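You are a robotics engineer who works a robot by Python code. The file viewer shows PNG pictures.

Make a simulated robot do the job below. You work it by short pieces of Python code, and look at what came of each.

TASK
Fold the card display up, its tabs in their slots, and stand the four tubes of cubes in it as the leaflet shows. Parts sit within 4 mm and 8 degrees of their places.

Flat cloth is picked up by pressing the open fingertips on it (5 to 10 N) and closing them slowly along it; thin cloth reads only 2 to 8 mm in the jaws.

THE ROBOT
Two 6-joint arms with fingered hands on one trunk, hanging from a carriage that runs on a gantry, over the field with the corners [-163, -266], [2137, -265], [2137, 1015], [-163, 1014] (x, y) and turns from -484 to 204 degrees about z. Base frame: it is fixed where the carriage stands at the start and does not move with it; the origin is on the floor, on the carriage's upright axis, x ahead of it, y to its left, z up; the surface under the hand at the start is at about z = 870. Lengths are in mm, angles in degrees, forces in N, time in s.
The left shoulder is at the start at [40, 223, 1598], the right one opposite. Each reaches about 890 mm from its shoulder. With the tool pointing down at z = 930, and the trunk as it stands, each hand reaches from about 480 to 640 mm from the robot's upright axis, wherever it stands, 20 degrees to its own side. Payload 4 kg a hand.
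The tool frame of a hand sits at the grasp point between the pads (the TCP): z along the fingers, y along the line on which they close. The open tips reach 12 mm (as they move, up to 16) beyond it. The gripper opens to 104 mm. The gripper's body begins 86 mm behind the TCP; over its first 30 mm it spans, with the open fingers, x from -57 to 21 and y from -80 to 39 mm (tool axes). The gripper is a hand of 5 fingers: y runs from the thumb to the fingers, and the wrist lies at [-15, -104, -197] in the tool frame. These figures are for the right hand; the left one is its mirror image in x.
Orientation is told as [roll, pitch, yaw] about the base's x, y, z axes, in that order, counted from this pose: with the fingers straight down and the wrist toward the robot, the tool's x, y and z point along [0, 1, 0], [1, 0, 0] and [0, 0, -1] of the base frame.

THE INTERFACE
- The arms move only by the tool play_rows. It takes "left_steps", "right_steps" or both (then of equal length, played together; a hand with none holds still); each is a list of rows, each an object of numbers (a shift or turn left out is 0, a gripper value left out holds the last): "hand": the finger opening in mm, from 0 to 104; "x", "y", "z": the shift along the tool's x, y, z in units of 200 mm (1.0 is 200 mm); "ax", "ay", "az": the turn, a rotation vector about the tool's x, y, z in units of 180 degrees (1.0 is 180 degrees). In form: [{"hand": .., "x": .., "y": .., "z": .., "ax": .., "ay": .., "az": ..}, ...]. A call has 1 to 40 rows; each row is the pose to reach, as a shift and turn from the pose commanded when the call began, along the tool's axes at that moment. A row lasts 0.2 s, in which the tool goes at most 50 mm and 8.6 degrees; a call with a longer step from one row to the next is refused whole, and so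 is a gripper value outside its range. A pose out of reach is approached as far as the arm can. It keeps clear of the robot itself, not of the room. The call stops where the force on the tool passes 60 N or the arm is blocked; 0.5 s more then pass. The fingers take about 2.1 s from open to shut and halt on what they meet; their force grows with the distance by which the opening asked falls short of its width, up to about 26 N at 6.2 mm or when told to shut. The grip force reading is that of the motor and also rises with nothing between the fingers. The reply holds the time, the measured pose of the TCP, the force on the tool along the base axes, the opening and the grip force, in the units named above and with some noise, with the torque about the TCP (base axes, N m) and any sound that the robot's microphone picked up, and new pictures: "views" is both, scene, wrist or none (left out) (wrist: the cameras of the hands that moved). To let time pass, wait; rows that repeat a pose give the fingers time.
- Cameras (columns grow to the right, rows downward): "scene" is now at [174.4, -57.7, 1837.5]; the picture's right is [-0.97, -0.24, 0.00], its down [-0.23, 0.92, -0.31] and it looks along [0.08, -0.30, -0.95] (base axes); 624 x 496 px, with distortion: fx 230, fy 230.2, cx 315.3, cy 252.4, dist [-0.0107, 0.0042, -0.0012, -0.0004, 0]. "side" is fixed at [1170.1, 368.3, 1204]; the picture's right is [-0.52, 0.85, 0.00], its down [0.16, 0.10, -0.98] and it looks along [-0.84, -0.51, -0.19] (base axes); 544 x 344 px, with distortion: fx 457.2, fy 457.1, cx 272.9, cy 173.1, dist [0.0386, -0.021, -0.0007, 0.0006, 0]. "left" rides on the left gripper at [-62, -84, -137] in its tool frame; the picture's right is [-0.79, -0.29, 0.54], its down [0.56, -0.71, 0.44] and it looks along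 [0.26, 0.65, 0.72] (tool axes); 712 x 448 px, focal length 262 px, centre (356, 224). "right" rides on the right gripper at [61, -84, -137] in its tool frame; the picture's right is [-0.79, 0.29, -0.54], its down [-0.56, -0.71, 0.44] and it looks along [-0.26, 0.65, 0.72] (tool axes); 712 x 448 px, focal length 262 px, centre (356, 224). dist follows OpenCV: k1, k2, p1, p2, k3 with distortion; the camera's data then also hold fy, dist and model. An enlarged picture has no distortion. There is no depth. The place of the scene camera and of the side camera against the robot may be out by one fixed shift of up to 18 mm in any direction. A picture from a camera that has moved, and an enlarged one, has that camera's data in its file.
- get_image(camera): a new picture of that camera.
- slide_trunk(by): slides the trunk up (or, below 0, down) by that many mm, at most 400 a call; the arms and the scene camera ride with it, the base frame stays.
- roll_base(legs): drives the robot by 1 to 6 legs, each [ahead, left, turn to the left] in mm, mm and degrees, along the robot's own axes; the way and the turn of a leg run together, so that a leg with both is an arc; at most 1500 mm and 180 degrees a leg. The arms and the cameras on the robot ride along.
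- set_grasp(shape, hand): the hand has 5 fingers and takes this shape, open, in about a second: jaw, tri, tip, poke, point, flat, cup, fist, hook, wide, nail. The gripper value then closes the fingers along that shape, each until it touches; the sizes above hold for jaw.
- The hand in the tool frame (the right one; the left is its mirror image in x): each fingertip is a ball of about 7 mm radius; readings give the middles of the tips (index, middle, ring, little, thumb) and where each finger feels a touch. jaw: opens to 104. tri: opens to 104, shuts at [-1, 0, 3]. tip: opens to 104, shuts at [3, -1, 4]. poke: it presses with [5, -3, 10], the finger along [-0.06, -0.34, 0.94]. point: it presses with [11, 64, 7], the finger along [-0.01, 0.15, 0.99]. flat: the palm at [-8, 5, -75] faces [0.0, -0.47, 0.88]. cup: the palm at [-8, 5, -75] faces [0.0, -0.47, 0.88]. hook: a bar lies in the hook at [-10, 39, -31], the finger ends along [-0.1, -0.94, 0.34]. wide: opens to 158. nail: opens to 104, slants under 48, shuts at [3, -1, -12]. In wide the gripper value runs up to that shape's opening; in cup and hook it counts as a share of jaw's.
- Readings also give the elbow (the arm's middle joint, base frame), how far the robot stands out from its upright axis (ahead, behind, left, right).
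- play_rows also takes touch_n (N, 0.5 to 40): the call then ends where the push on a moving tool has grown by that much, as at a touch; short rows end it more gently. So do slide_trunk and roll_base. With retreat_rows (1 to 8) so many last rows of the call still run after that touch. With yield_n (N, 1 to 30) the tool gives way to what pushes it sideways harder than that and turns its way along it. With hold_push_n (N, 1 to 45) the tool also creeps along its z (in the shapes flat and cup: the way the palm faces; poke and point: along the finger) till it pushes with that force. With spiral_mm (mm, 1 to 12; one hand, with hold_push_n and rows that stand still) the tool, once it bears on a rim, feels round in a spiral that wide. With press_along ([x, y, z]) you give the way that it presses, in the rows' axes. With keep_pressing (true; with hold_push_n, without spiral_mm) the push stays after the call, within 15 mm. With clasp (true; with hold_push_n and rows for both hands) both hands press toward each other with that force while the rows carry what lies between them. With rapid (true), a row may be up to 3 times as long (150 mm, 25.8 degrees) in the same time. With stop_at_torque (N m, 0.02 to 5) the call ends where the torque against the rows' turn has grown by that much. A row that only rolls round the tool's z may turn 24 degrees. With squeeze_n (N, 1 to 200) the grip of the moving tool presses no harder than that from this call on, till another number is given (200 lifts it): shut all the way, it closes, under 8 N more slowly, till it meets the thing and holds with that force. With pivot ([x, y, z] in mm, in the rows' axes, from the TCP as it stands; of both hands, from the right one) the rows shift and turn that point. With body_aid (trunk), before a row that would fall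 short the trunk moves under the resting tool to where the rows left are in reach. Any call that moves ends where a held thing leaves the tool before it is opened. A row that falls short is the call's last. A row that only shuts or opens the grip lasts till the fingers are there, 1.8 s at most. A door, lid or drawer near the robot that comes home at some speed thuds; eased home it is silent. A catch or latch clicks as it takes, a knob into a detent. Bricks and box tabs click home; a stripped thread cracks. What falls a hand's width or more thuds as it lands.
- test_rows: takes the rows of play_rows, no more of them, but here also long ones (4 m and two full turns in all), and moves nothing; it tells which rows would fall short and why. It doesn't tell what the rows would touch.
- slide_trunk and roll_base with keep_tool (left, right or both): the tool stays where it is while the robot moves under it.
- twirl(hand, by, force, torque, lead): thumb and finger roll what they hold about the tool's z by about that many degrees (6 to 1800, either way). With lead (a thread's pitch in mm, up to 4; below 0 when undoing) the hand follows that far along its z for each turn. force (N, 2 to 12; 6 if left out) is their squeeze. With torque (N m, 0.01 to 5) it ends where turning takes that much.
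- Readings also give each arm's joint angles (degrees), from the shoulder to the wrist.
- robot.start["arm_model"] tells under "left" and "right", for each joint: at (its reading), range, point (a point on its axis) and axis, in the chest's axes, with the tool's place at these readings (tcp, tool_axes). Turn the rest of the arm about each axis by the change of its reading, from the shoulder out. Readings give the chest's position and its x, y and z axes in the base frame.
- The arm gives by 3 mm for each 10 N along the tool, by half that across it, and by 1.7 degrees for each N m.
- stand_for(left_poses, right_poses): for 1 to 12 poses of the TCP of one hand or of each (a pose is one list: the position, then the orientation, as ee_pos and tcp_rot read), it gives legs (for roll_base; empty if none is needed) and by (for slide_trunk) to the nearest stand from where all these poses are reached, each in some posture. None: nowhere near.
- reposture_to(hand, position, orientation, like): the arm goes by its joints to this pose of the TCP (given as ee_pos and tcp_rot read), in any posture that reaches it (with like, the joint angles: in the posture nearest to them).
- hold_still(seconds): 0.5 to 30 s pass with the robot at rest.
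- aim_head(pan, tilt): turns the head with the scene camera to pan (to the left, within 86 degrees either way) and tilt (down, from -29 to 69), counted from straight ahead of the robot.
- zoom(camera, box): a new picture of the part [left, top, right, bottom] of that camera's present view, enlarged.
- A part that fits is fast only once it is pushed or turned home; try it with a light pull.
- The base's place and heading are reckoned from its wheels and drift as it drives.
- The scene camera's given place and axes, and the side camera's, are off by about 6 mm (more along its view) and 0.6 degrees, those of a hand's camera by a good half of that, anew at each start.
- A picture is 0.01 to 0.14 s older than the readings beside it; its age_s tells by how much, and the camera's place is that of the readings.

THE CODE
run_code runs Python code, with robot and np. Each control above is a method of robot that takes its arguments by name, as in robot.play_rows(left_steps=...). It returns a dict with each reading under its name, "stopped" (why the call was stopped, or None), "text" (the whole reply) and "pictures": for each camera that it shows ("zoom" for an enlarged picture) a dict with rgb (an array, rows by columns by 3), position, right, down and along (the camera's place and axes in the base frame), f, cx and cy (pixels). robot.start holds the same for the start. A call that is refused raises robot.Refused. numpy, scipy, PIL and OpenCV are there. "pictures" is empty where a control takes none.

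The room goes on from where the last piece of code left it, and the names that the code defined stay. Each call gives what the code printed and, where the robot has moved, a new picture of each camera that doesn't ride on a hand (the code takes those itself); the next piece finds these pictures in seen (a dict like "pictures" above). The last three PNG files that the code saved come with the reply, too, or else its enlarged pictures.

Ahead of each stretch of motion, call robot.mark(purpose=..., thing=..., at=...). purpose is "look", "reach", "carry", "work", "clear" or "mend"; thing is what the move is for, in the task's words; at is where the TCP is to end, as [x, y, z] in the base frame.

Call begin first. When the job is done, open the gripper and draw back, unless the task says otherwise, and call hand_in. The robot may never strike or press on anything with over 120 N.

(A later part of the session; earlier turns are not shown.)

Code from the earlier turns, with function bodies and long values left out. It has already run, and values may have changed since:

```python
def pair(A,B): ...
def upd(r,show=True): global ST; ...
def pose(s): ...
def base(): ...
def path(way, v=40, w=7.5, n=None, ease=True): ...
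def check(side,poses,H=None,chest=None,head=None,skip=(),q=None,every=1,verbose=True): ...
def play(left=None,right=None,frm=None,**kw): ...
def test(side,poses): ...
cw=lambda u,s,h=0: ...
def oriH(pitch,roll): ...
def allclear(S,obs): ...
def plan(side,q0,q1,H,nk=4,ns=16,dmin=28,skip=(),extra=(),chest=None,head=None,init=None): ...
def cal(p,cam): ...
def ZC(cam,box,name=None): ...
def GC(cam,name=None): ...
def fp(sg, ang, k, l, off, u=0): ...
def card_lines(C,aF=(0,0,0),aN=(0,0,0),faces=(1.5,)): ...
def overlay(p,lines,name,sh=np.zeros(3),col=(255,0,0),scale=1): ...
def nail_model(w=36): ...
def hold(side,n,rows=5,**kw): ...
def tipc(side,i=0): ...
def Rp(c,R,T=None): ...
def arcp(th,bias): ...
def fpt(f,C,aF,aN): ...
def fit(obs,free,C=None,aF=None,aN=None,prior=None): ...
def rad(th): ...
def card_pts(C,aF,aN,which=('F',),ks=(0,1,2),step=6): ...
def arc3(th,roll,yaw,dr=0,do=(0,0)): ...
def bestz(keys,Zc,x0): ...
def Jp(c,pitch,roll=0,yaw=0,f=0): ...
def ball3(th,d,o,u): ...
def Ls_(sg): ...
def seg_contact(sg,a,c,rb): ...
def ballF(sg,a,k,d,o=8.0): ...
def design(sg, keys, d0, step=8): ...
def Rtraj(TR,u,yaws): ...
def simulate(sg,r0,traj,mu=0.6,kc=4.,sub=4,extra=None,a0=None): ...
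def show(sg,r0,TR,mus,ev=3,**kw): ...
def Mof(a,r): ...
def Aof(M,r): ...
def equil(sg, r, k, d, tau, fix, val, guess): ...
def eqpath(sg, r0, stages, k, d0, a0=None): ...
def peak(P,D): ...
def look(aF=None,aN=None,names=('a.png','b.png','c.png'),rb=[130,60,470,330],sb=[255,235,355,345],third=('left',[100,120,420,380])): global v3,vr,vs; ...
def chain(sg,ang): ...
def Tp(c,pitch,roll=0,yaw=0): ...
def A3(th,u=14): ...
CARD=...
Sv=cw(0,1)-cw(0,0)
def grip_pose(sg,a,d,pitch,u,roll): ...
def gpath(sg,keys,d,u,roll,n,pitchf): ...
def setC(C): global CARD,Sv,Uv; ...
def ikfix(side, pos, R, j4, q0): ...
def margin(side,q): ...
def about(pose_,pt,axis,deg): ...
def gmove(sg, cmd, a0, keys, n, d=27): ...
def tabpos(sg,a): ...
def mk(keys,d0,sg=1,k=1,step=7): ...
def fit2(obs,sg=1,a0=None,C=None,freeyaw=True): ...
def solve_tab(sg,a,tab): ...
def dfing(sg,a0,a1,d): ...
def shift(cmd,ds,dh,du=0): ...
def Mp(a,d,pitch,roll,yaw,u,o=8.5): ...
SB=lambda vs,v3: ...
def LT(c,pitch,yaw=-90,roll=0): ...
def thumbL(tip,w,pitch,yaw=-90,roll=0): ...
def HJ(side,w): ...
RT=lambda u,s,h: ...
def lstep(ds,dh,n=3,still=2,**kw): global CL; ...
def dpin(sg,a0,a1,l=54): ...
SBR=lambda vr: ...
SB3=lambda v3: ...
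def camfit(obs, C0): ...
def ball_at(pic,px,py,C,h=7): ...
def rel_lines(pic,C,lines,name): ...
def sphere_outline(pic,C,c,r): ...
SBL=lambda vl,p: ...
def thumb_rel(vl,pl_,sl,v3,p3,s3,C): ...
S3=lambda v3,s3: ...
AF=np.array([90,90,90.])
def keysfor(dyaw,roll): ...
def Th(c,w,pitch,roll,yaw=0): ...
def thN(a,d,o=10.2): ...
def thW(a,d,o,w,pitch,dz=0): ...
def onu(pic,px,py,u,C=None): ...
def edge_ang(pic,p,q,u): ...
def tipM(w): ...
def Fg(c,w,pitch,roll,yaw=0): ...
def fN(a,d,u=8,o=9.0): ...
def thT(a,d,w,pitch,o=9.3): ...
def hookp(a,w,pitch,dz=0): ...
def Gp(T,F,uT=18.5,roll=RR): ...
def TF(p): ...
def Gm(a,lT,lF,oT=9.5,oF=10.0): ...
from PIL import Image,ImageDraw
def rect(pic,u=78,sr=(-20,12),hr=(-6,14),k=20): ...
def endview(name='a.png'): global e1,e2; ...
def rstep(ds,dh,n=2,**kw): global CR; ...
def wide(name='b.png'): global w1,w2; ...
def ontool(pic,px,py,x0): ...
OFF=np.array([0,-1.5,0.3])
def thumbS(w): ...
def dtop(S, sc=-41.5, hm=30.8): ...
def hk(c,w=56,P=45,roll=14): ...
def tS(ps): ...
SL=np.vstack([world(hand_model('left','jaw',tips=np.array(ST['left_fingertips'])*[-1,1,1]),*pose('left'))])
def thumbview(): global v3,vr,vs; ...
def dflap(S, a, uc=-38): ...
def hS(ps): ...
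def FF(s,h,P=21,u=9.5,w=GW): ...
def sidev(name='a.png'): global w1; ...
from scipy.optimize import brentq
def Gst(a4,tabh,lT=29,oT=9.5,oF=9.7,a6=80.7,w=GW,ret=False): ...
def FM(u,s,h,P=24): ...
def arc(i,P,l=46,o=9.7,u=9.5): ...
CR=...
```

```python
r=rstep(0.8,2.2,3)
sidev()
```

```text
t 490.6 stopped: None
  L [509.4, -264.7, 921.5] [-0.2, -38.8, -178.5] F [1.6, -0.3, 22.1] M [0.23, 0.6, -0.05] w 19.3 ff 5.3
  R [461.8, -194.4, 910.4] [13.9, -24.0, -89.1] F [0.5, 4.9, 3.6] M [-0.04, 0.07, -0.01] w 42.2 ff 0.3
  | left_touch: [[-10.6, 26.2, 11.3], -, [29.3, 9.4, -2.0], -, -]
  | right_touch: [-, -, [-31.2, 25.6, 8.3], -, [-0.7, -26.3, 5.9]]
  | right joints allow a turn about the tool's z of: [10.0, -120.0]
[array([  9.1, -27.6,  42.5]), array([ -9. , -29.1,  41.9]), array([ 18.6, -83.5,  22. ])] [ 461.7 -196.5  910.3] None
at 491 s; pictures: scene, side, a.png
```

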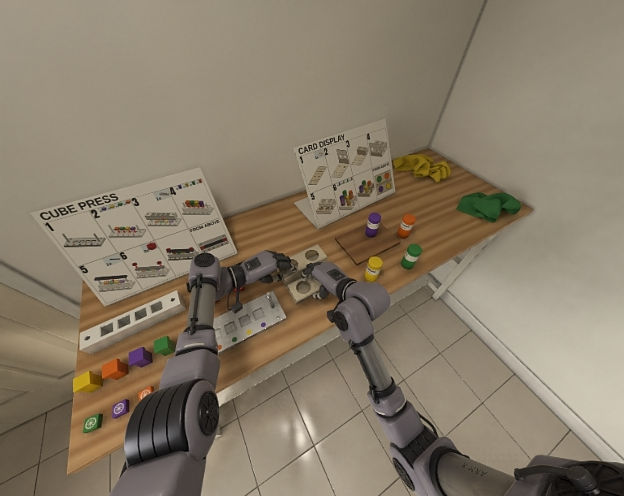

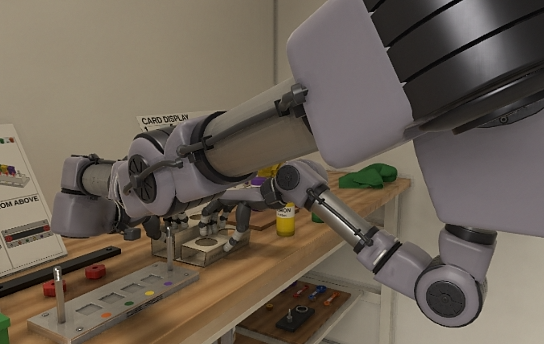

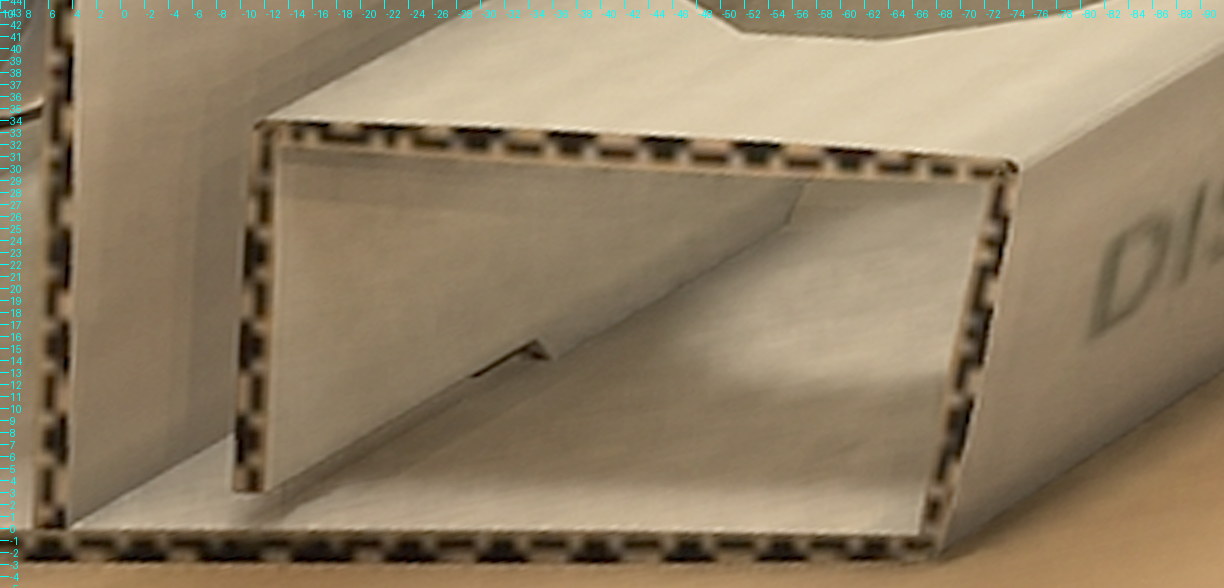

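```python
r=rstep(2.7,-0.9,3)
sidev()
```

```text
t 493.9 stopped: None
  L [509.4, -264.7, 921.5] [-0.2, -38.8, -178.5] F [2.1, -1.5, 21.4] M [0.22, 0.66, -0.03] w 19.3 ff 4.8
  R [462.8, -196.8, 911.7] [14.0, -24.0, -89.0] F [-0.4, 5.1, 5.5] M [-0.03, 0.11, -0.01] w 42.9 ff 0.3
  | left_touch: [[-11.1, 25.9, 11.9], -, [28.5, 9.0, -1.4], -, -]
  | right_touch: [-, -, [-31.8, 24.8, 8.2], -, [0.3, -27.3, 5.3]]
  | right joints allow a turn about the tool's z of: [10.0, -120.0]
[array([ 10.1, -25.2,  43.8]), array([ -8. , -26.6,  43.2]), array([ 20.3, -81.7,  23. ])] [ 461.8 -199.2  909.4] None
at 494 s; pictures: scene, side, a.png
```

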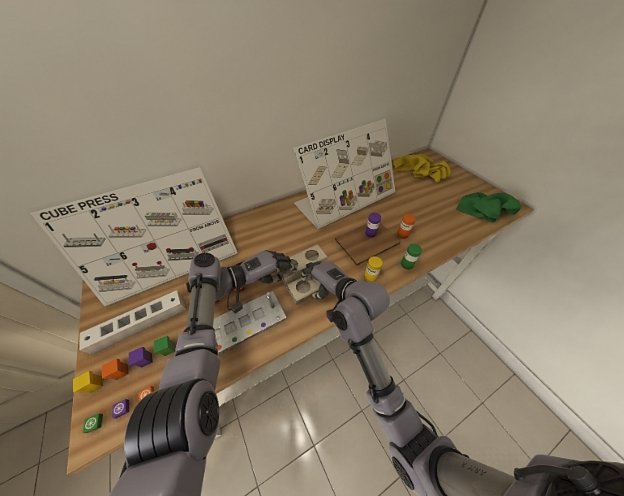

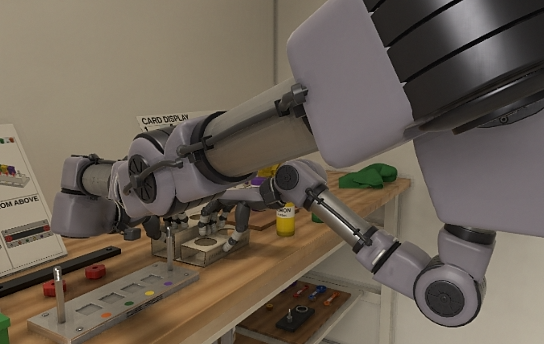

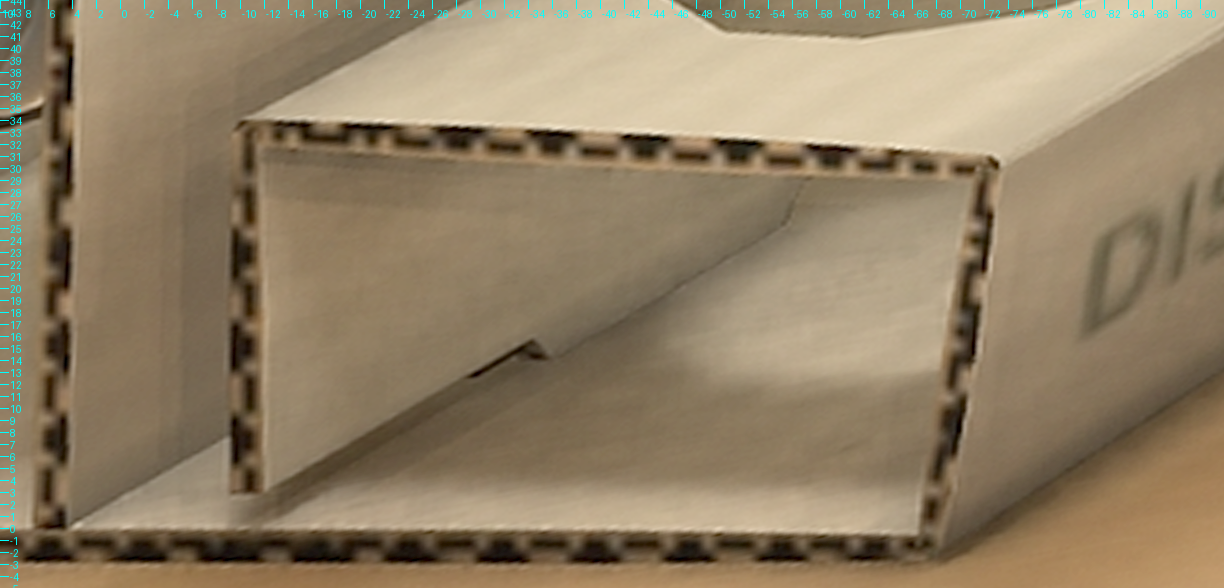

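```python
r=rstep(2.2,0.7,3)
sidev()
```

```text
t 497.2 stopped: None
  L [510.5, -264.5, 920.9] [-0.2, -38.8, -178.5] F [2.2, -1.7, 21.3] M [0.22, 0.65, 0.0] w 19.3 ff 4.0
  R [463.9, -199.0, 911.7] [14.0, -24.1, -89.0] F [-1.2, 6.4, 5.2] M [0.05, 0.11, -0.05] w 43.1 ff 0.6
  | left_touch: [[-11.9, 26.6, 11.4], -, [28.7, 8.7, -1.9], -, -]
  | right_touch: [-, -, [-32.1, 24.6, 7.7], -, [-0.8, -27.2, 5.2]]
  | right joints allow a turn about the tool's z of: [10.0, -120.0]
[array([ 11.2, -23. ,  43.8]), array([ -7. , -24.4,  43.3]), array([ 21.3, -79.4,  23. ])] [ 461.9 -201.4  910.1] None
at 498 s; pictures: scene, side, a.png
```

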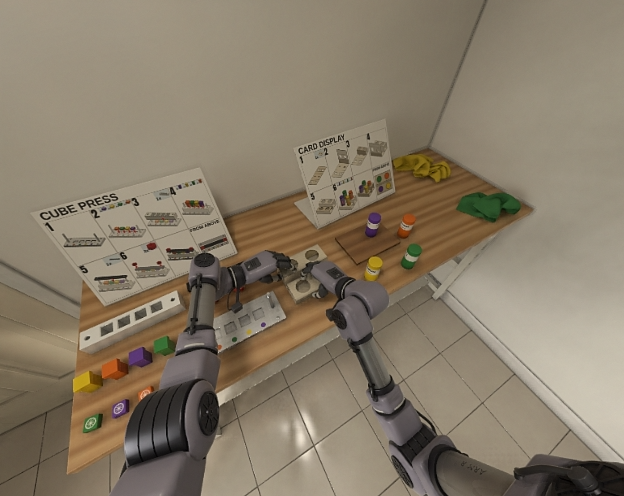

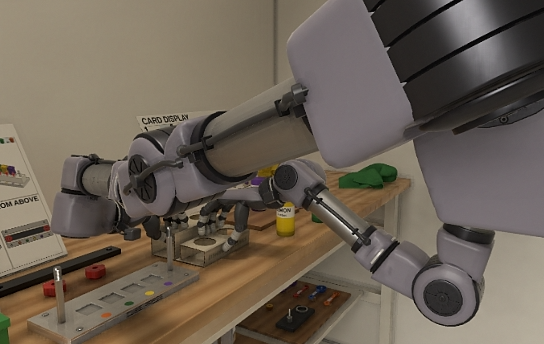

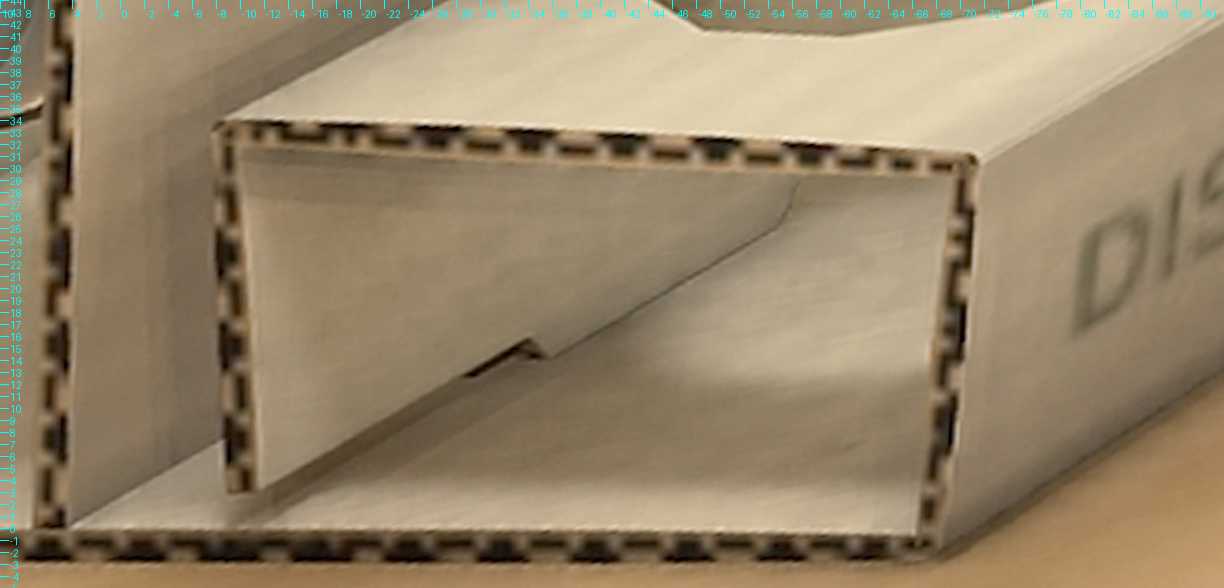

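```python
r=rstep(0.9,1.4,3)
sidev()
```

```text
t 500.8 stopped: None
  L [510.5, -264.5, 920.8] [-0.2, -38.8, -178.5] F [1.8, -2.0, 21.8] M [0.23, 0.63, -0.02] w 19.3 ff 4.2
  R [463.5, -199.8, 911.0] [14.1, -23.7, -89.0] F [-1.4, 4.2, 1.1] M [0.09, 0.03, 0.01] w 43.7 ff 1.4
  | left_touch: [[-10.9, 25.8, 12.6], -, [29.0, 9.1, -2.3], -, -]
  | right_touch: [-, -, [-31.3, 26.1, 8.4], -, [0.3, -27.7, 5.1]]
  | right joints allow a turn about the tool's z of: [10.0, -120.0]
[array([ 10.8, -22.1,  42.9]), array([ -7.4, -23.5,  42.3]), array([ 20.2, -79.8,  21.1])] [ 461.9 -202.3  911.5] None
at 501 s; pictures: scene, side, a.png
```

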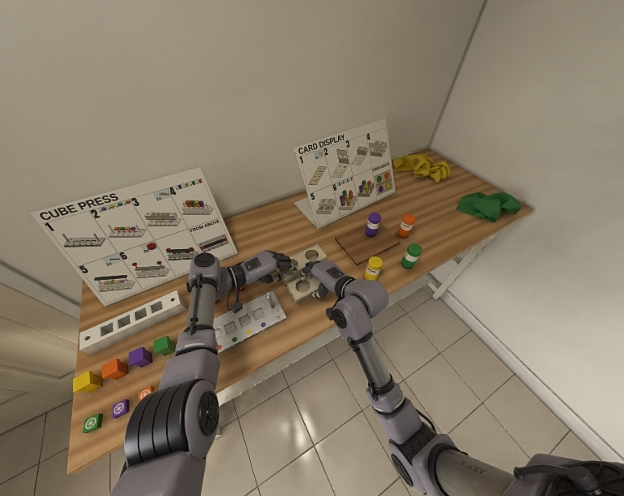

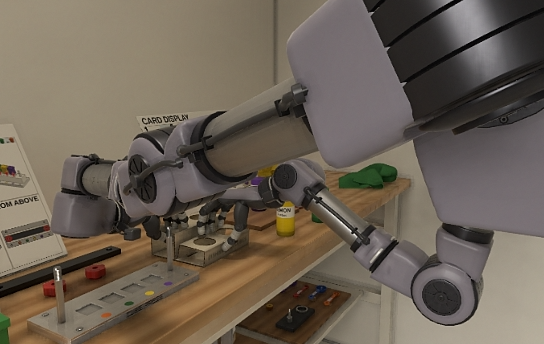

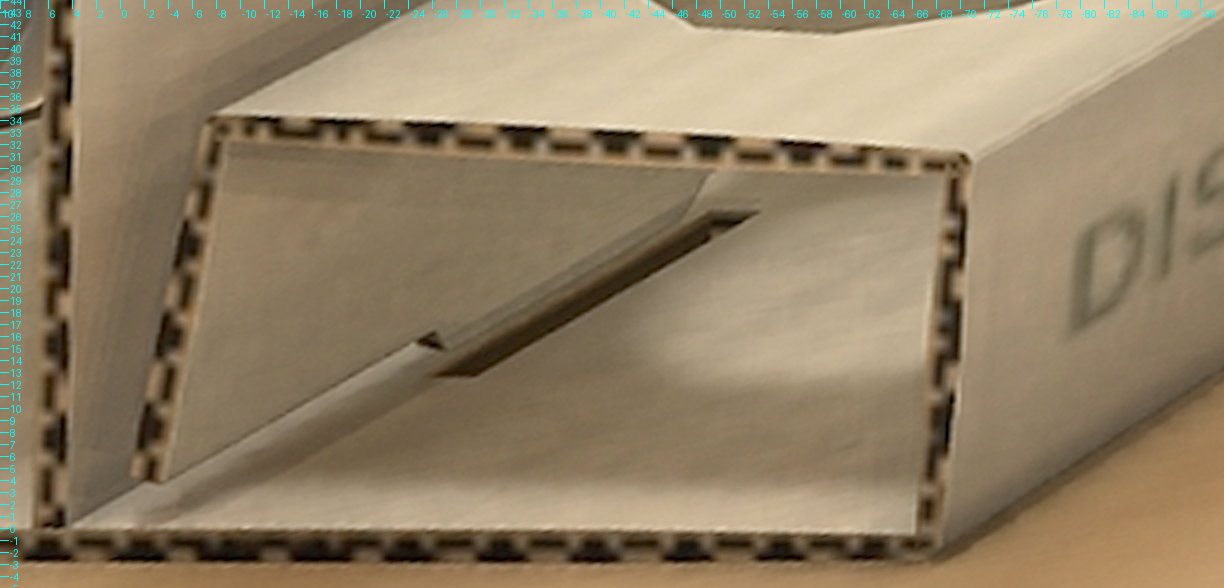

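```python
p,R=pose('right')
way=[CR[:2]+(43,),hk((8,-84,34),50,30),hk((-12,-74,50),56,40),hk((-30,-50,50)),hk((-33,-34,37)),hk((-33,-29,27.5)),hk((-33,-38,24)),hk((-33,-46,24)),hk((-33,-52,26.5)),hk((-33,-57,31)),hk((-33,-67,39.5)),hk((-28,-82,49)),hk((-8,-108,53),50,42)]
pp=path(way,v=9,w=3.5)
for a in pp: print([x.round() for x in TF(a)],dflap(tS(a),[86,64,82]).round(),dflap(tS(a),[86,76,82]).round(),dflap(hS(a),[86,64,82]).round(),dflap(hS(a),[60,63,82]).round())
Ss,q=check('right',pp);print(min(pair(S,SL) for S in Ss))
W2=16.0
for a4,th in ((60,4),(62,0),(67,0),(80,0),(90,0)):
    a5=brentq(lambda x:tabpos(-1,[a4,x,82])[1]-th,60,150);a=np.array([a4,a5,82])
    for lT in (24,27):
        T=ballF(-1,a,0,lT,9.5)+OFF[1:];lF=brentq(lambda l:Gp(T,ballF(-1,a,1,l,9.7)+OFF[1:])[2]-W2,5,70);g=Gp(T,ballF(-1,a,1,lF,9.7)+OFF[1:])
        print(a.round(1),lT,round(lF,1),round(float(np.degrees(np.arcsin(g[1][:,2]@Sv))),1),[x.round(1) for x in TF(g)])
```

```text
[array([ 17., -77.,  26.]), array([ -2., -21.,  48.])] [-5. -2. 99. 58.] [-5. -2. 99. 58.] [-3. -1. -8. -4.] [-1. -7.  7. -8.]
[array([ 13., -83.,  30.]), array([ -6., -26.,  55.])] [ 1.  1. 99. 62.] [ 1.  2. 99. 62.] [ 2.  3. -7. -0.] [-3. -7.  5. -8.]
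[array([  7., -85.,  35.]), array([-11., -27.,  64.])] [ 4.  4. 99. 62.] [ 4.  5. 99. 64.] [ 6.  6. -2.  1.] [ 1. -4.  6. -7.]
[array([  2., -84.,  40.]), array([-16., -26.,  73.])] [ 6.  5. 99. 59.] [ 6.  6. 99. 62.] [7. 7. 5. 6.] [ 6. -2. 10. -2.]
[array([ -3., -82.,  45.]), array([-21., -24.,  82.])] [ 9.  8. 99. 55.] [ 9.  8. 99. 59.] [10.  9. 13. 13.] [11. -2. 16.  7.]
[array([ -8., -78.,  49.]), array([-27., -21.,  90.])] [11.  9. 99. 51.] [11. 10. 99. 55.] [13. 11. 20. 20.] [16. -2. 23. 15.]
[array([-15., -73.,  50.]), array([-34., -16.,  94.])] [12.  8. 99. 45.] [12.  9. 99. 49.] [13.  9. 24. 25.] [19. -6. 10. 21.]
[array([-22., -66.,  50.]), array([-40., -11.,  96.])] [13.  4. 99. 39.] [13.  7. 99. 43.] [13.  6. 27. 27.] [ 23. 120.  -0.  20.]
[array([-27., -58.,  50.]), array([-46.,  -4.,  97.])] [15.  4. 99. 31.] [15.  7. 99. 35.] [16.  5. 30. 30.] [ 28. 114.   4.  15.]
[array([-30., -50.,  50.]), array([-49.,   3.,  97.])] [18.  7. 99. 23.] [18.  9. 99. 27.] [21.  8. 34. 25.] [ 32. 107.   2.   9.]
[array([-32., -43.,  45.]), array([-51.,  11.,  93.])] [17.  9.  8. 19.] [17. 10.  8. 20.] [22. 13.  9. 21.] [33. 98. -1.  7.]
[array([-33., -37.,  39.]), array([-51.,  16.,  86.])] [14.  6. 10. 18.] [14.  7.  7. 16.] [20. 13. 11. 20.] [32. 90. -1.  7.]
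[array([-33., -32.,  31.]), array([-52.,  21.,  79.])] [11.  4. 15. 19.] [11.  4.  9. 15.] [17.  9. 13. 21.] [29. 66. -1.  8.]
[array([-33., -34.,  25.]), array([-52.,  19.,  73.])] [ 5. -3. 99. 25.] [ 5. -2. 14. 20.] [11.  3. 27. 26.] [22. 24.  2. 13.]
[array([-33., -43.,  24.]), array([-52.,  10.,  72.])] [-2. -9. 99. 32.] [-2. -8. 99. 28.] [ 5. -3. 20. 19.] [16.  6.  8. 20.]
[array([-33., -52.,  26.]), array([-52.,   1.,  73.])] [-5. -8. 99. 38.] [-5. -8. 99. 35.] [ 1. -6. 14. 13.] [12.  5. 22. 14.]
[array([-33., -58.,  31.]), array([-52.,  -5.,  79.])] [-2. -8. 99. 40.] [-2. -8. 99. 39.] [ 1. -6. 14. 13.] [12.  5. 27. 13.]
[array([-33., -65.,  37.]), array([-52., -12.,  84.])] [ 0. -7. 99. 43.] [ 0. -6. 99. 43.] [ 1. -6. 16. 16.] [13.  5. 26. 14.]
[array([-33., -72.,  43.]), array([-51., -19.,  90.])] [ 4.  0. 99. 47.] [ 4.  2. 99. 49.] [ 5.  2. 20. 20.] [13.  4. 24. 16.]
[array([-30., -79.,  48.]), array([-49., -26.,  95.])] [10.  8. 99. 52.] [10.  9. 99. 56.] [11. 10. 26. 26.] [14.  4. 23. 18.]
[array([-27., -86.,  50.]), array([-45., -34.,  96.])] [15. 14. 99. 59.] [15. 14. 99. 63.] [16. 15. 29. 31.] [16.  6. 19. 16.]
[array([-22., -93.,  51.]), array([-41., -42.,  96.])] [20. 20. 99. 66.] [20. 20. 99. 70.] [21. 21. 33. 34.] [18. 11. 14. 12.]
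[array([ -17., -100.,   52.]), array([-35., -49.,  95.])] [26. 25. 99. 73.] [26. 26. 99. 77.] [27. 27. 36. 38.] [22. 18. 10.  9.]
[array([ -11., -107.,   53.]), array([-29., -56.,  94.])] [31. 31. 99. 79.] [31. 31. 99. 84.] [33. 33. 39. 42.] [27. 23.  8.  8.]
[array([  -8., -110.,   53.]), array([-27., -58.,  94.])] [34. 34. 99. 82.] [34. 34. 99. 87.] [36. 36. 40. 44.] [29. 26.  8.  9.]
right n 25 ikerr 0.2 margin (np.float64(8.4), 'J1', 0) clear (20, 'table', 14) q end [ -8.   6. 127.  19. -40.  -0.]
21.798899161254568
[ 60.  110.9  82. ] 24 17.5 55.2 [array([ 18.5, -90.1,  14.8]), array([ -0.1, -70.1,  38.9])]
[ 60.  110.9  82. ] 27 18.7 49.2 [array([ 18.5, -91.6,  17.4]), array([ -0.1, -69. ,  39.1])]
[ 62.  112.6  82. ] 24 17.7 52.2 [array([ 18.5, -89.6,  15.5]), array([ -0.1, -68.2,  38.4])]
[ 62.  112.6  82. ] 27 18.7 46.2 [array([ 18.5, -91. ,  18.2]), array([ -0.1, -67.2,  38.5])]
[ 67.  108.6  82. ] 24 17.3 50.3 [array([ 18.5, -88. ,  17.2]), array([ -0.1, -65.9,  39.3])]
[ 67.  108.6  82. ] 27 18.5 44.2 [array([ 18.5, -89.2,  19.9]), array([ -0.1, -64.7,  39.4])]
[80.  97.3 82. ] 24 16.6 45.5 [array([ 18.5, -83.4,  20.8]), array([ -0.1, -59.4,  40.8])]
[80.  97.3 82. ] 27 18.2 39.3 [array([ 18.5, -83.9,  23.7]), array([ -0.1, -57.8,  40.9])]
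[90.  87.7 82. ] 24 16.2 41.9 [array([ 18.5, -79.4,  22.8]), array([ -0.1, -54.1,  41.2])]
[90.  87.7 82. ] 27 18.1 35.8 [array([ 18.5, -79.4,  25.8]), array([ -0.1, -52.2,  41.2])]
at 501 s; pictures: none, as the robot has not moved
```

```python
def F2(s,h,P=44,u=9.0): return Fg(np.array([u,s,h])+OFF,W2,P,14)
way=[CR[:2]+(43,),hk((12,-88,32),50,30),hk((-10,-76,50),56,40),hk((-30,-50,50)),hk((-33,-34,37)),hk((-33,-29,27.5)),hk((-33,-38,24)),hk((-33,-46,24)),hk((-33,-52,26.5)),hk((-33,-57,31)),hk((-33,-67,39.5)),hk((-28,-82,49)),hk((-8,-108,53),56,44),F2(-91,56)]
pp=path(way,v=9,w=3.5)
k=[i for i,a in enumerate(pp) if TF(a)[0][1]<-104][0]
pp=[a[:2]+(56 if i<k else W2,) for i,a in enumerate(pp)]
for a in pp[k-2:]: print([x.round() for x in TF(a)],dflap(hS(a[:2]+(56,)),[60,58,82]).round(),dflap(hS(a),[60,58,82]).round())
Ss,q=check('right',pp);t=test('right',pp);print(t[:60])
if 'every row' in t:
    robot.mark(purpose='mend',thing='low flap of the card display: draw the outer wall back',at=[float(v) for v in pp[-1][0]])
    r=play(right=pp+[pp[-1]],frm={'right':CR[:2]});CR=pp[-1]
    w1=ZC('side',[160,200,230,272])
    Image.fromarray(rect(w1,sr=(-110,16),hr=(-6,90),k=7)).save('a.png')
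    v3=ZC('side',[165,205,270,280],'b.png')
    vs=ZC('scene',[265,240,345,320]);overlay(vs,card_lines(CARD,AF,[59.5,63,82]),'c.png')
    print([tipc('right',i).round(1) for i in range(5)])
```

```text
[array([-20., -96.,  52.]), array([-39., -42.,  99.])] [20. 12. 15. 13.] [20. 12. 15. 13.]
[array([ -14., -103.,   53.]), array([-33., -49.,  99.])] [24. 19. 13. 11.] [24. 19. 13. 11.]
[array([ -8., -95.,  67.]), array([-27., -70.,  86.])] [28. 25. 11. 10.] [34. 29.  5.  6.]
[array([  -2., -101.,   65.]), array([-21., -76.,  84.])] [31. 29.  9.  9.] [34. 23. 10. 12.]
[array([   3., -106.,   61.]), array([-15., -81.,  80.])] [33. 32.  7.  8.] [33. 25. 12. 16.]
[array([   8., -110.,   55.]), array([-10., -85.,  74.])] [34. 33.  6.  8.] [30. 26. 13. 21.]
[array([  13., -114.,   48.]), array([ -6., -88.,  67.])] [35. 35.  6.  9.] [27. 26. 13. 26.]
[array([  17., -116.,   41.]), array([ -2., -91.,  59.])] [37. 37.  5. 13.] [26. 12. 16. 31.]
[array([  18., -117.,   37.]), array([ -0., -92.,  56.])] [36. 38.  4. 15.] [23. 11. 19. 33.]
right n 31 ikerr 0.2 margin (np.float64(8.1), 'J1', 0) clear (19, 'table', 0) q end [-13.  -1. 127.  21. -35. -11.]
every row is in reach
right fingertips at the last pose, as 
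t 509.8 stopped: None
  L [510.5, -264.5, 920.8] [-0.1, -38.8, -178.5] F [1.8, -0.4, 22.0] M [0.23, 0.64, -0.06] w 19.3 ff 5.1
  R [462.6, -140.6, 922.3] [13.6, -44.1, -88.6] F [-0.2, 0.1, 0.4] M [-0.03, 0.03, -0.01] w 16.7 ff 0.0
  | left_touch: [[-10.9, 26.0, 12.4], -, [28.5, 10.2, -2.3], -, -]
  | right joints allow a turn about the tool's z of: [10.0, -140.0]
[array([ 27.8, -97.9,  56.6]), array([ 11.2, -93.9,  55.6]), array([ -6.5, -91.9,  54.8]), array([-28.9, -97.4,  61.5]), array([  20.8, -118.1,   36.9])]
at 511 s; pictures: scene, side, a.png, b.png, c.png
```

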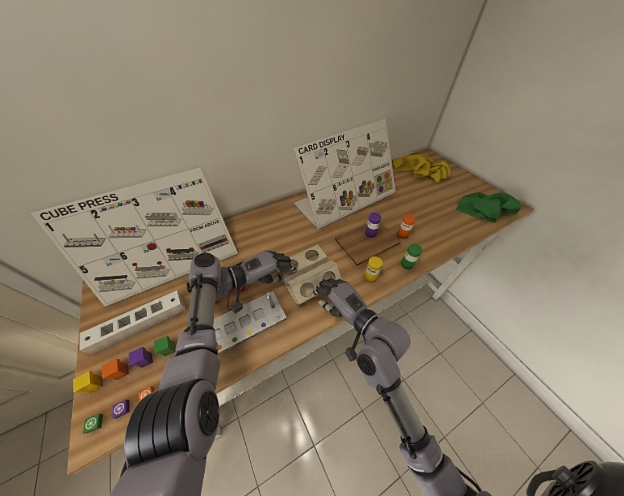

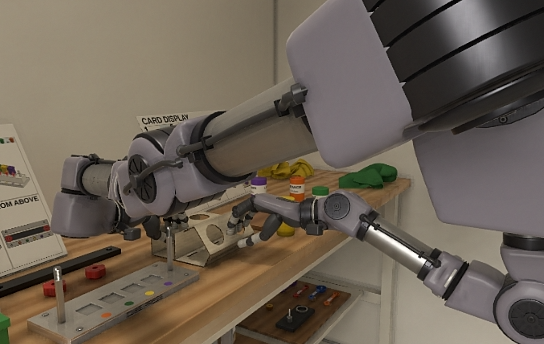

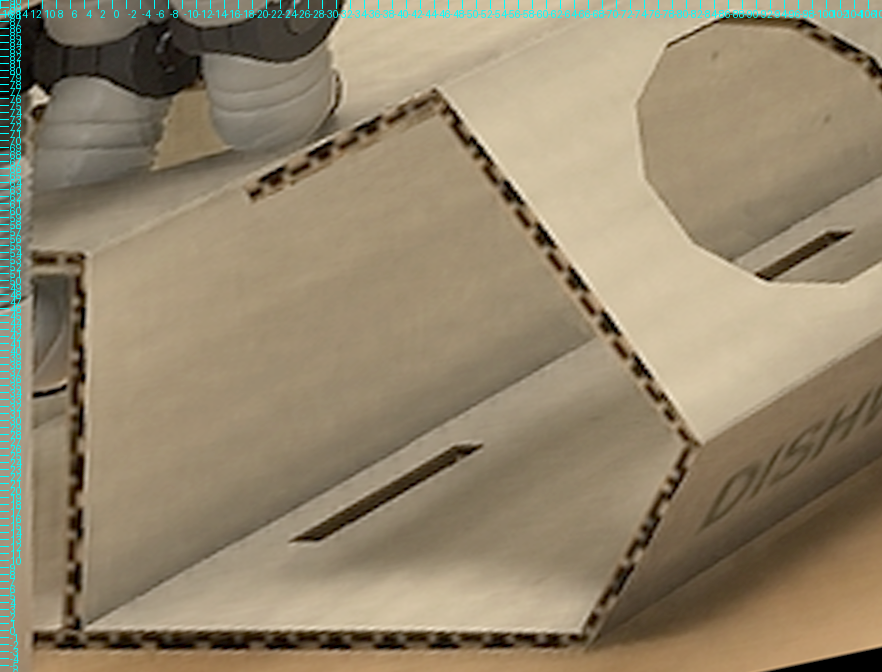

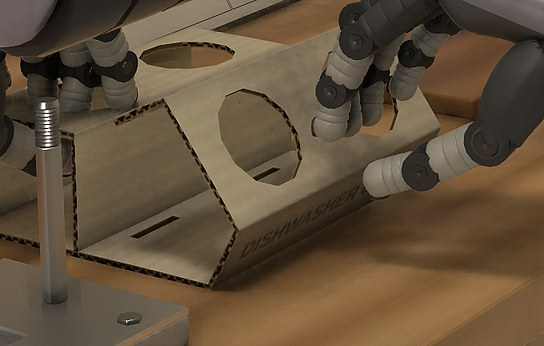

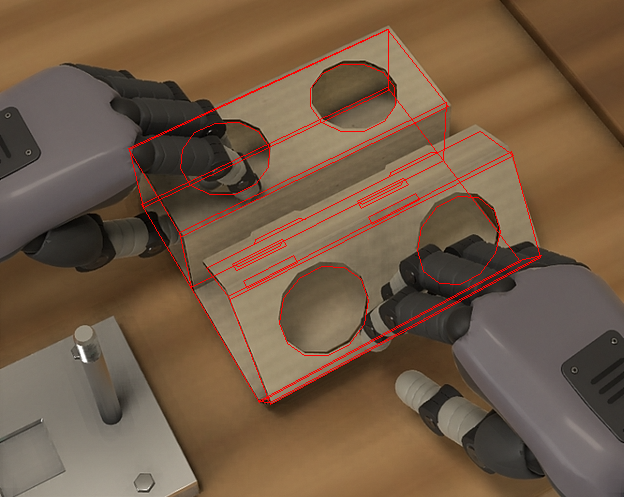

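```python
def arc2(i,P=44,l=18.5,o=9.7):
    i=np.radians(i);return F2(-83.3+l*np.cos(i)-o*np.sin(i),26.5+l*np.sin(i)+o*np.cos(i),P,7.2)
way=[CR[:2]+(W2,),arc2(53,o=10.5),arc2(35),arc2(20),arc2(10),F2(-64.3,37.8,44,7.2)]
pp=[a[:2]+(None,) for a in path(way,v=4,w=3)]
Ss,q=check('right',pp);t=test('right',pp);print(t[:60],TF(pp[-1][:2]+(W2,)))
if 'every row' in t:
    robot.mark(purpose='work',thing='low flap of the card display: fold the top down',at=[float(v) for v in pp[-1][0]])
    r=play(right=pp+[pp[-1]],frm={'right':CR[:2]});CR=pp[-1]
    print([tipc('right',i).round(1) for i in range(5)])
    sidev();v3=ZC('side',[165,205,270,280],'b.png')
```

```text
right n 10 ikerr 0.1 margin (np.float64(8.8), 'J1', 0) clear (15, 'table', 9) q end [ -9.  -1. 121.  23. -32. -12.]
every row is in reach
right fingertips at the last pose, as  (array([ 16.6, -90.7,  19.2]), array([ -2. , -65.5,  37.8]))
t 515.8 stopped: None
  L [510.4, -264.5, 920.8] [-0.1, -38.8, -178.5] F [1.4, -1.2, 22.0] M [0.25, 0.65, -0.01] w 19.3 ff 4.8
  R [460.0, -167.5, 907.2] [13.8, -44.2, -88.4] F [0.2, 2.2, 2.8] M [-0.06, 0.03, -0.03] w 17.2 ff 0.0
  | left_touch: [[-11.2, 25.6, 12.2], -, [29.0, 10.2, -2.6], -, -]
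  | right_touch: [-, [-14.4, 13.0, 10.6], -, -, [-0.4, -9.4, 5.3]]
  | right joints allow a turn about the tool's z of: [10.0, -140.0]
[array([ 24.8, -69.9,  42.8]), array([  8. , -67. ,  40.5]), array([ -9.2, -65. ,  40.4]), array([-32.1, -70.3,  46.3]), array([ 17.5, -92.2,  20.7])]
at 517 s; pictures: scene, side, a.png, b.png
```

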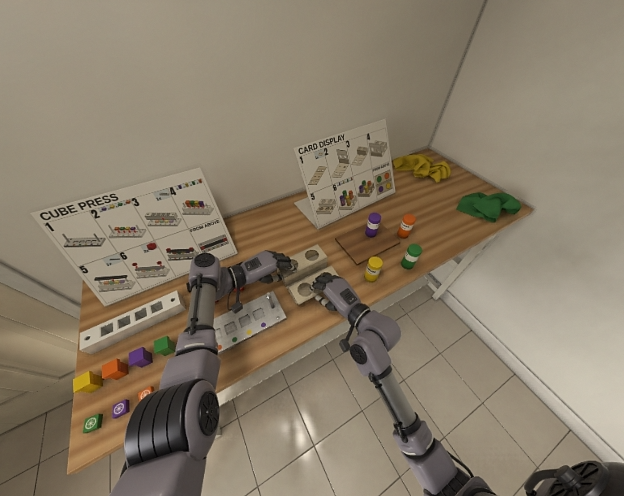

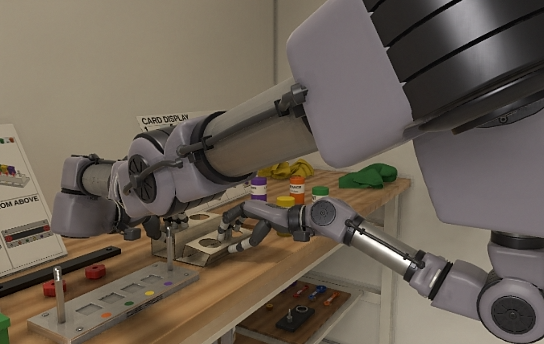

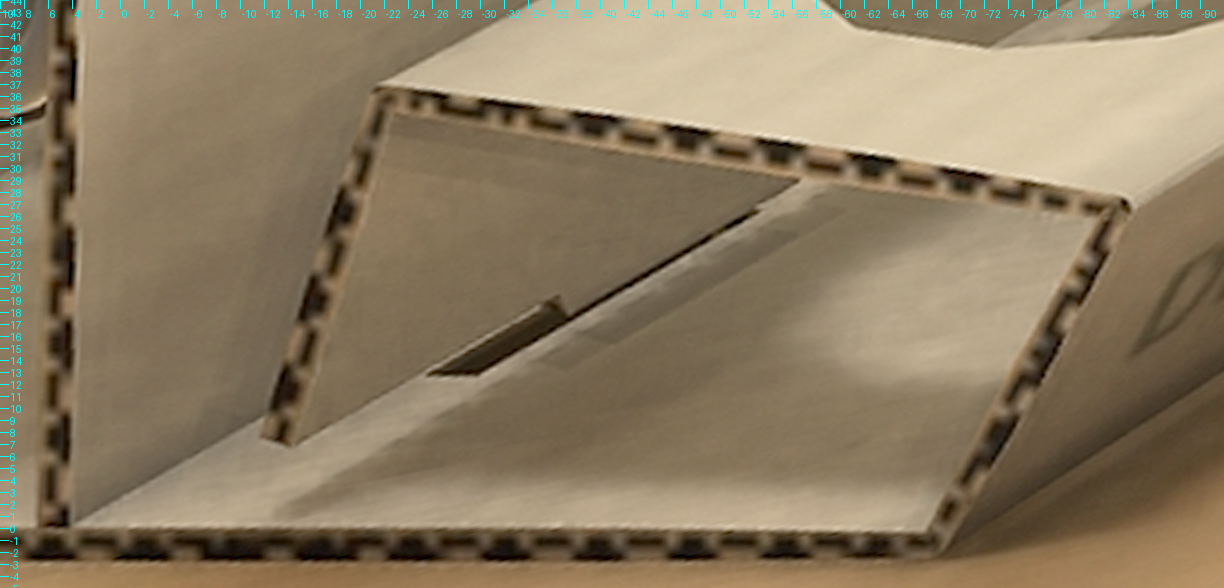

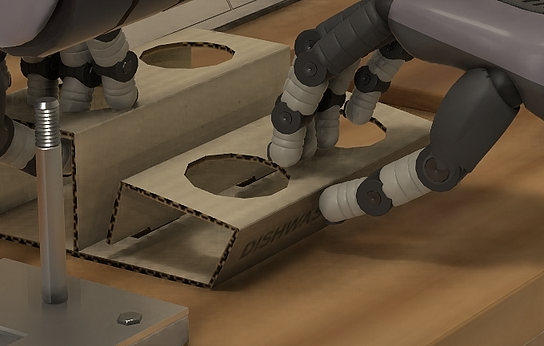

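```python
robot.mark(purpose='work',thing='low flap of the card display, tab into its slot',at=[float(v) for v in shift(CR,14,-3)[0]])
r=rstep(4.0,-6.0,4)
sidev()
```

```text
t 518.6 stopped: None
  L [510.4, -264.5, 920.7] [-0.1, -38.8, -178.5] F [1.6, -1.8, 21.8] M [0.21, 0.64, -0.05] w 19.3 ff 5.4
  R [460.2, -171.2, 904.5] [13.6, -44.8, -88.5] F [0.6, 6.1, 10.9] M [-0.19, 0.11, 0.01] w 17.0 ff 0.0
  | left_touch: [[-10.7, 26.2, 11.9], -, [31.0, 10.0, -2.2], -, -]
  | right_touch: [-, [-13.9, 13.3, 11.1], -, -, [0.4, -9.6, 5.0]]
  | right joints allow a turn about the tool's z of: [20.0, -140.0]
[array([  8.3, -64.1,  37.9]), array([ -9.2, -61.5,  37.9]), array([ 16.5, -87.7,  18.1])] [ 459.2 -172.6  899.2] None
at 519 s; pictures: scene, side, a.png
```

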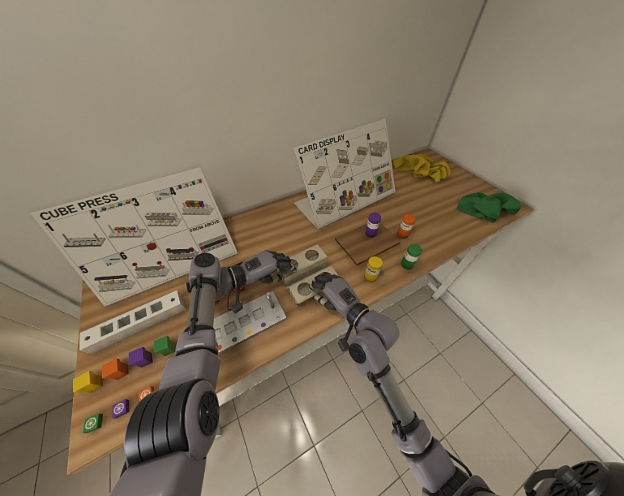

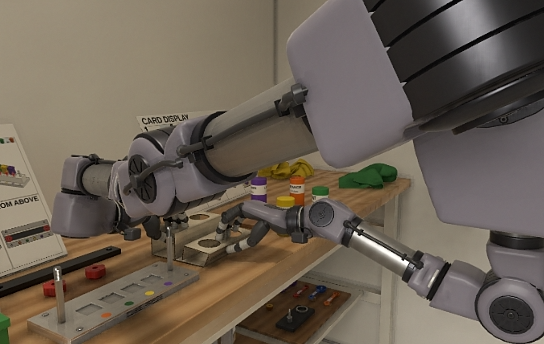

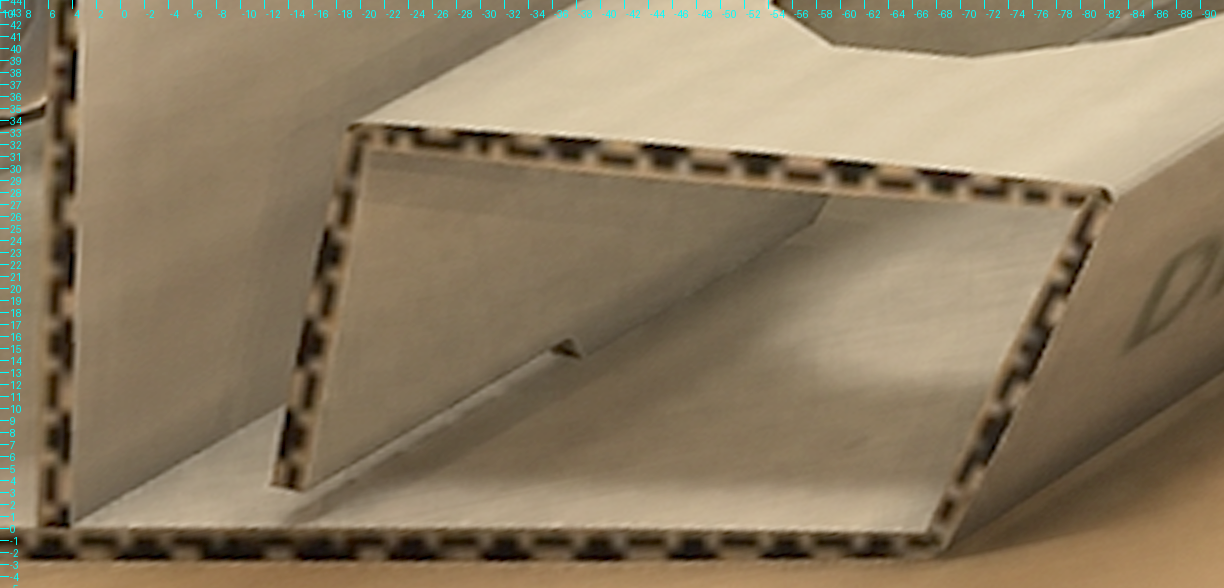

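```python
r=rstep(7.0,1.3,5)
sidev()
```

```text
t 522.7 stopped: None
  L [510.4, -264.6, 920.7] [-0.1, -38.8, -178.5] F [1.8, -1.2, 22.0] M [0.25, 0.61, -0.01] w 19.3 ff 4.8
  R [460.0, -177.7, 906.1] [13.6, -44.8, -88.5] F [2.4, 6.1, 10.2] M [-0.2, 0.17, 0.0] w 18.1 ff 5.1
  | left_touch: [[-11.3, 26.4, 12.0], -, [28.8, 9.2, -1.9], -, -]
  | right_touch: [-, [-13.8, 14.1, 11.6], [-30.6, 16.2, 7.9], -, [-1.1, -11.1, 5.8]]
  | right joints allow a turn about the tool's z of: [20.0, -140.0]
[array([  7.7, -56.5,  40.7]), array([ -9.5, -55. ,  39.5]), array([ 17.6, -81.1,  20. ])] [ 459.4 -179.5  900.5] None
at 523 s; pictures: scene, side, a.png
```

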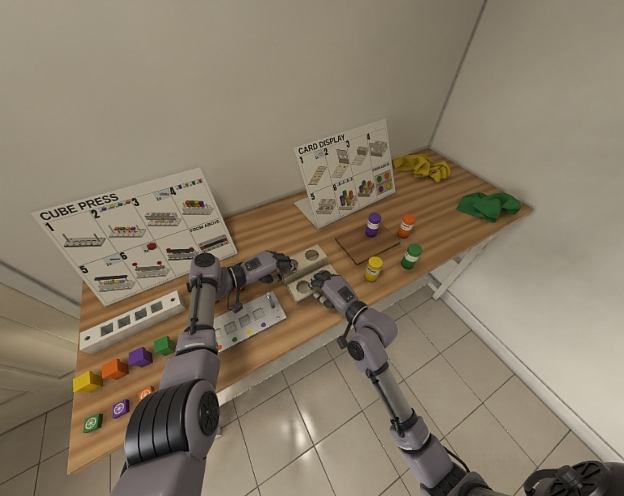

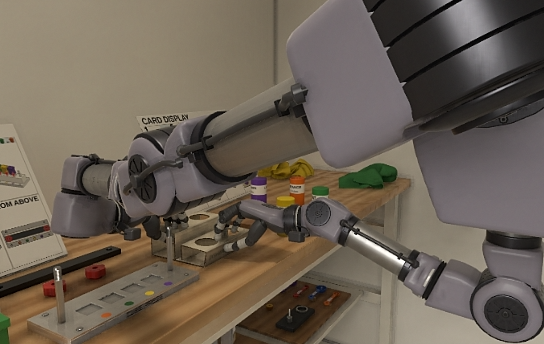

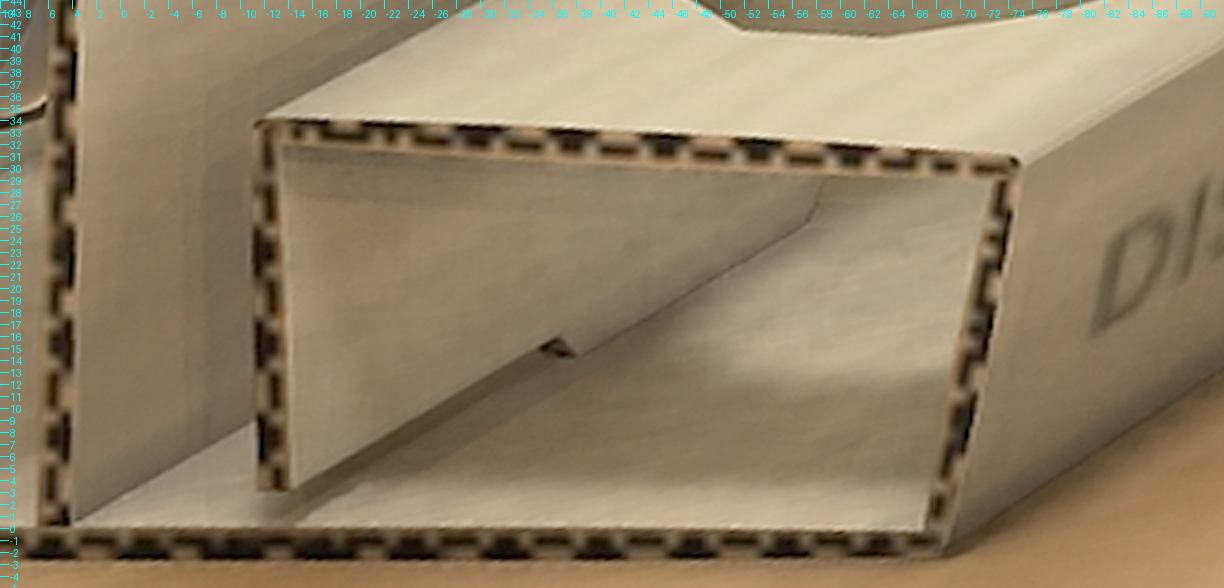

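```python
sidev('b.png')
r=rstep(3.5,0.3,4)
sidev()
```

```text
t 527.3 stopped: None
  L [510.3, -264.6, 920.7] [-0.1, -38.8, -178.5] F [1.8, -2.3, 21.3] M [0.24, 0.62, -0.06] w 19.3 ff 5.3
  R [460.0, -180.7, 906.3] [13.4, -44.7, -88.3] F [0.3, 6.6, 8.2] M [-0.14, 0.16, 0.01] w 19.7 ff 4.9
  | left_touch: [[-10.5, 26.0, 12.3], -, [29.7, 10.5, -1.9], -, -]
  | right_touch: [-, [-14.0, 16.1, 10.9], [-30.5, 17.2, 8.4], -, [-1.0, -9.8, 6.6]]
  | right joints allow a turn about the tool's z of: [20.0, -140.0]
[array([  7.9, -51.3,  41.7]), array([ -9.6, -50.5,  40.7]), array([ 17.1, -78. ,  21.5])] [ 459.5 -183.   900.8] None
at 528 s; pictures: scene, side, b.png, a.png
```

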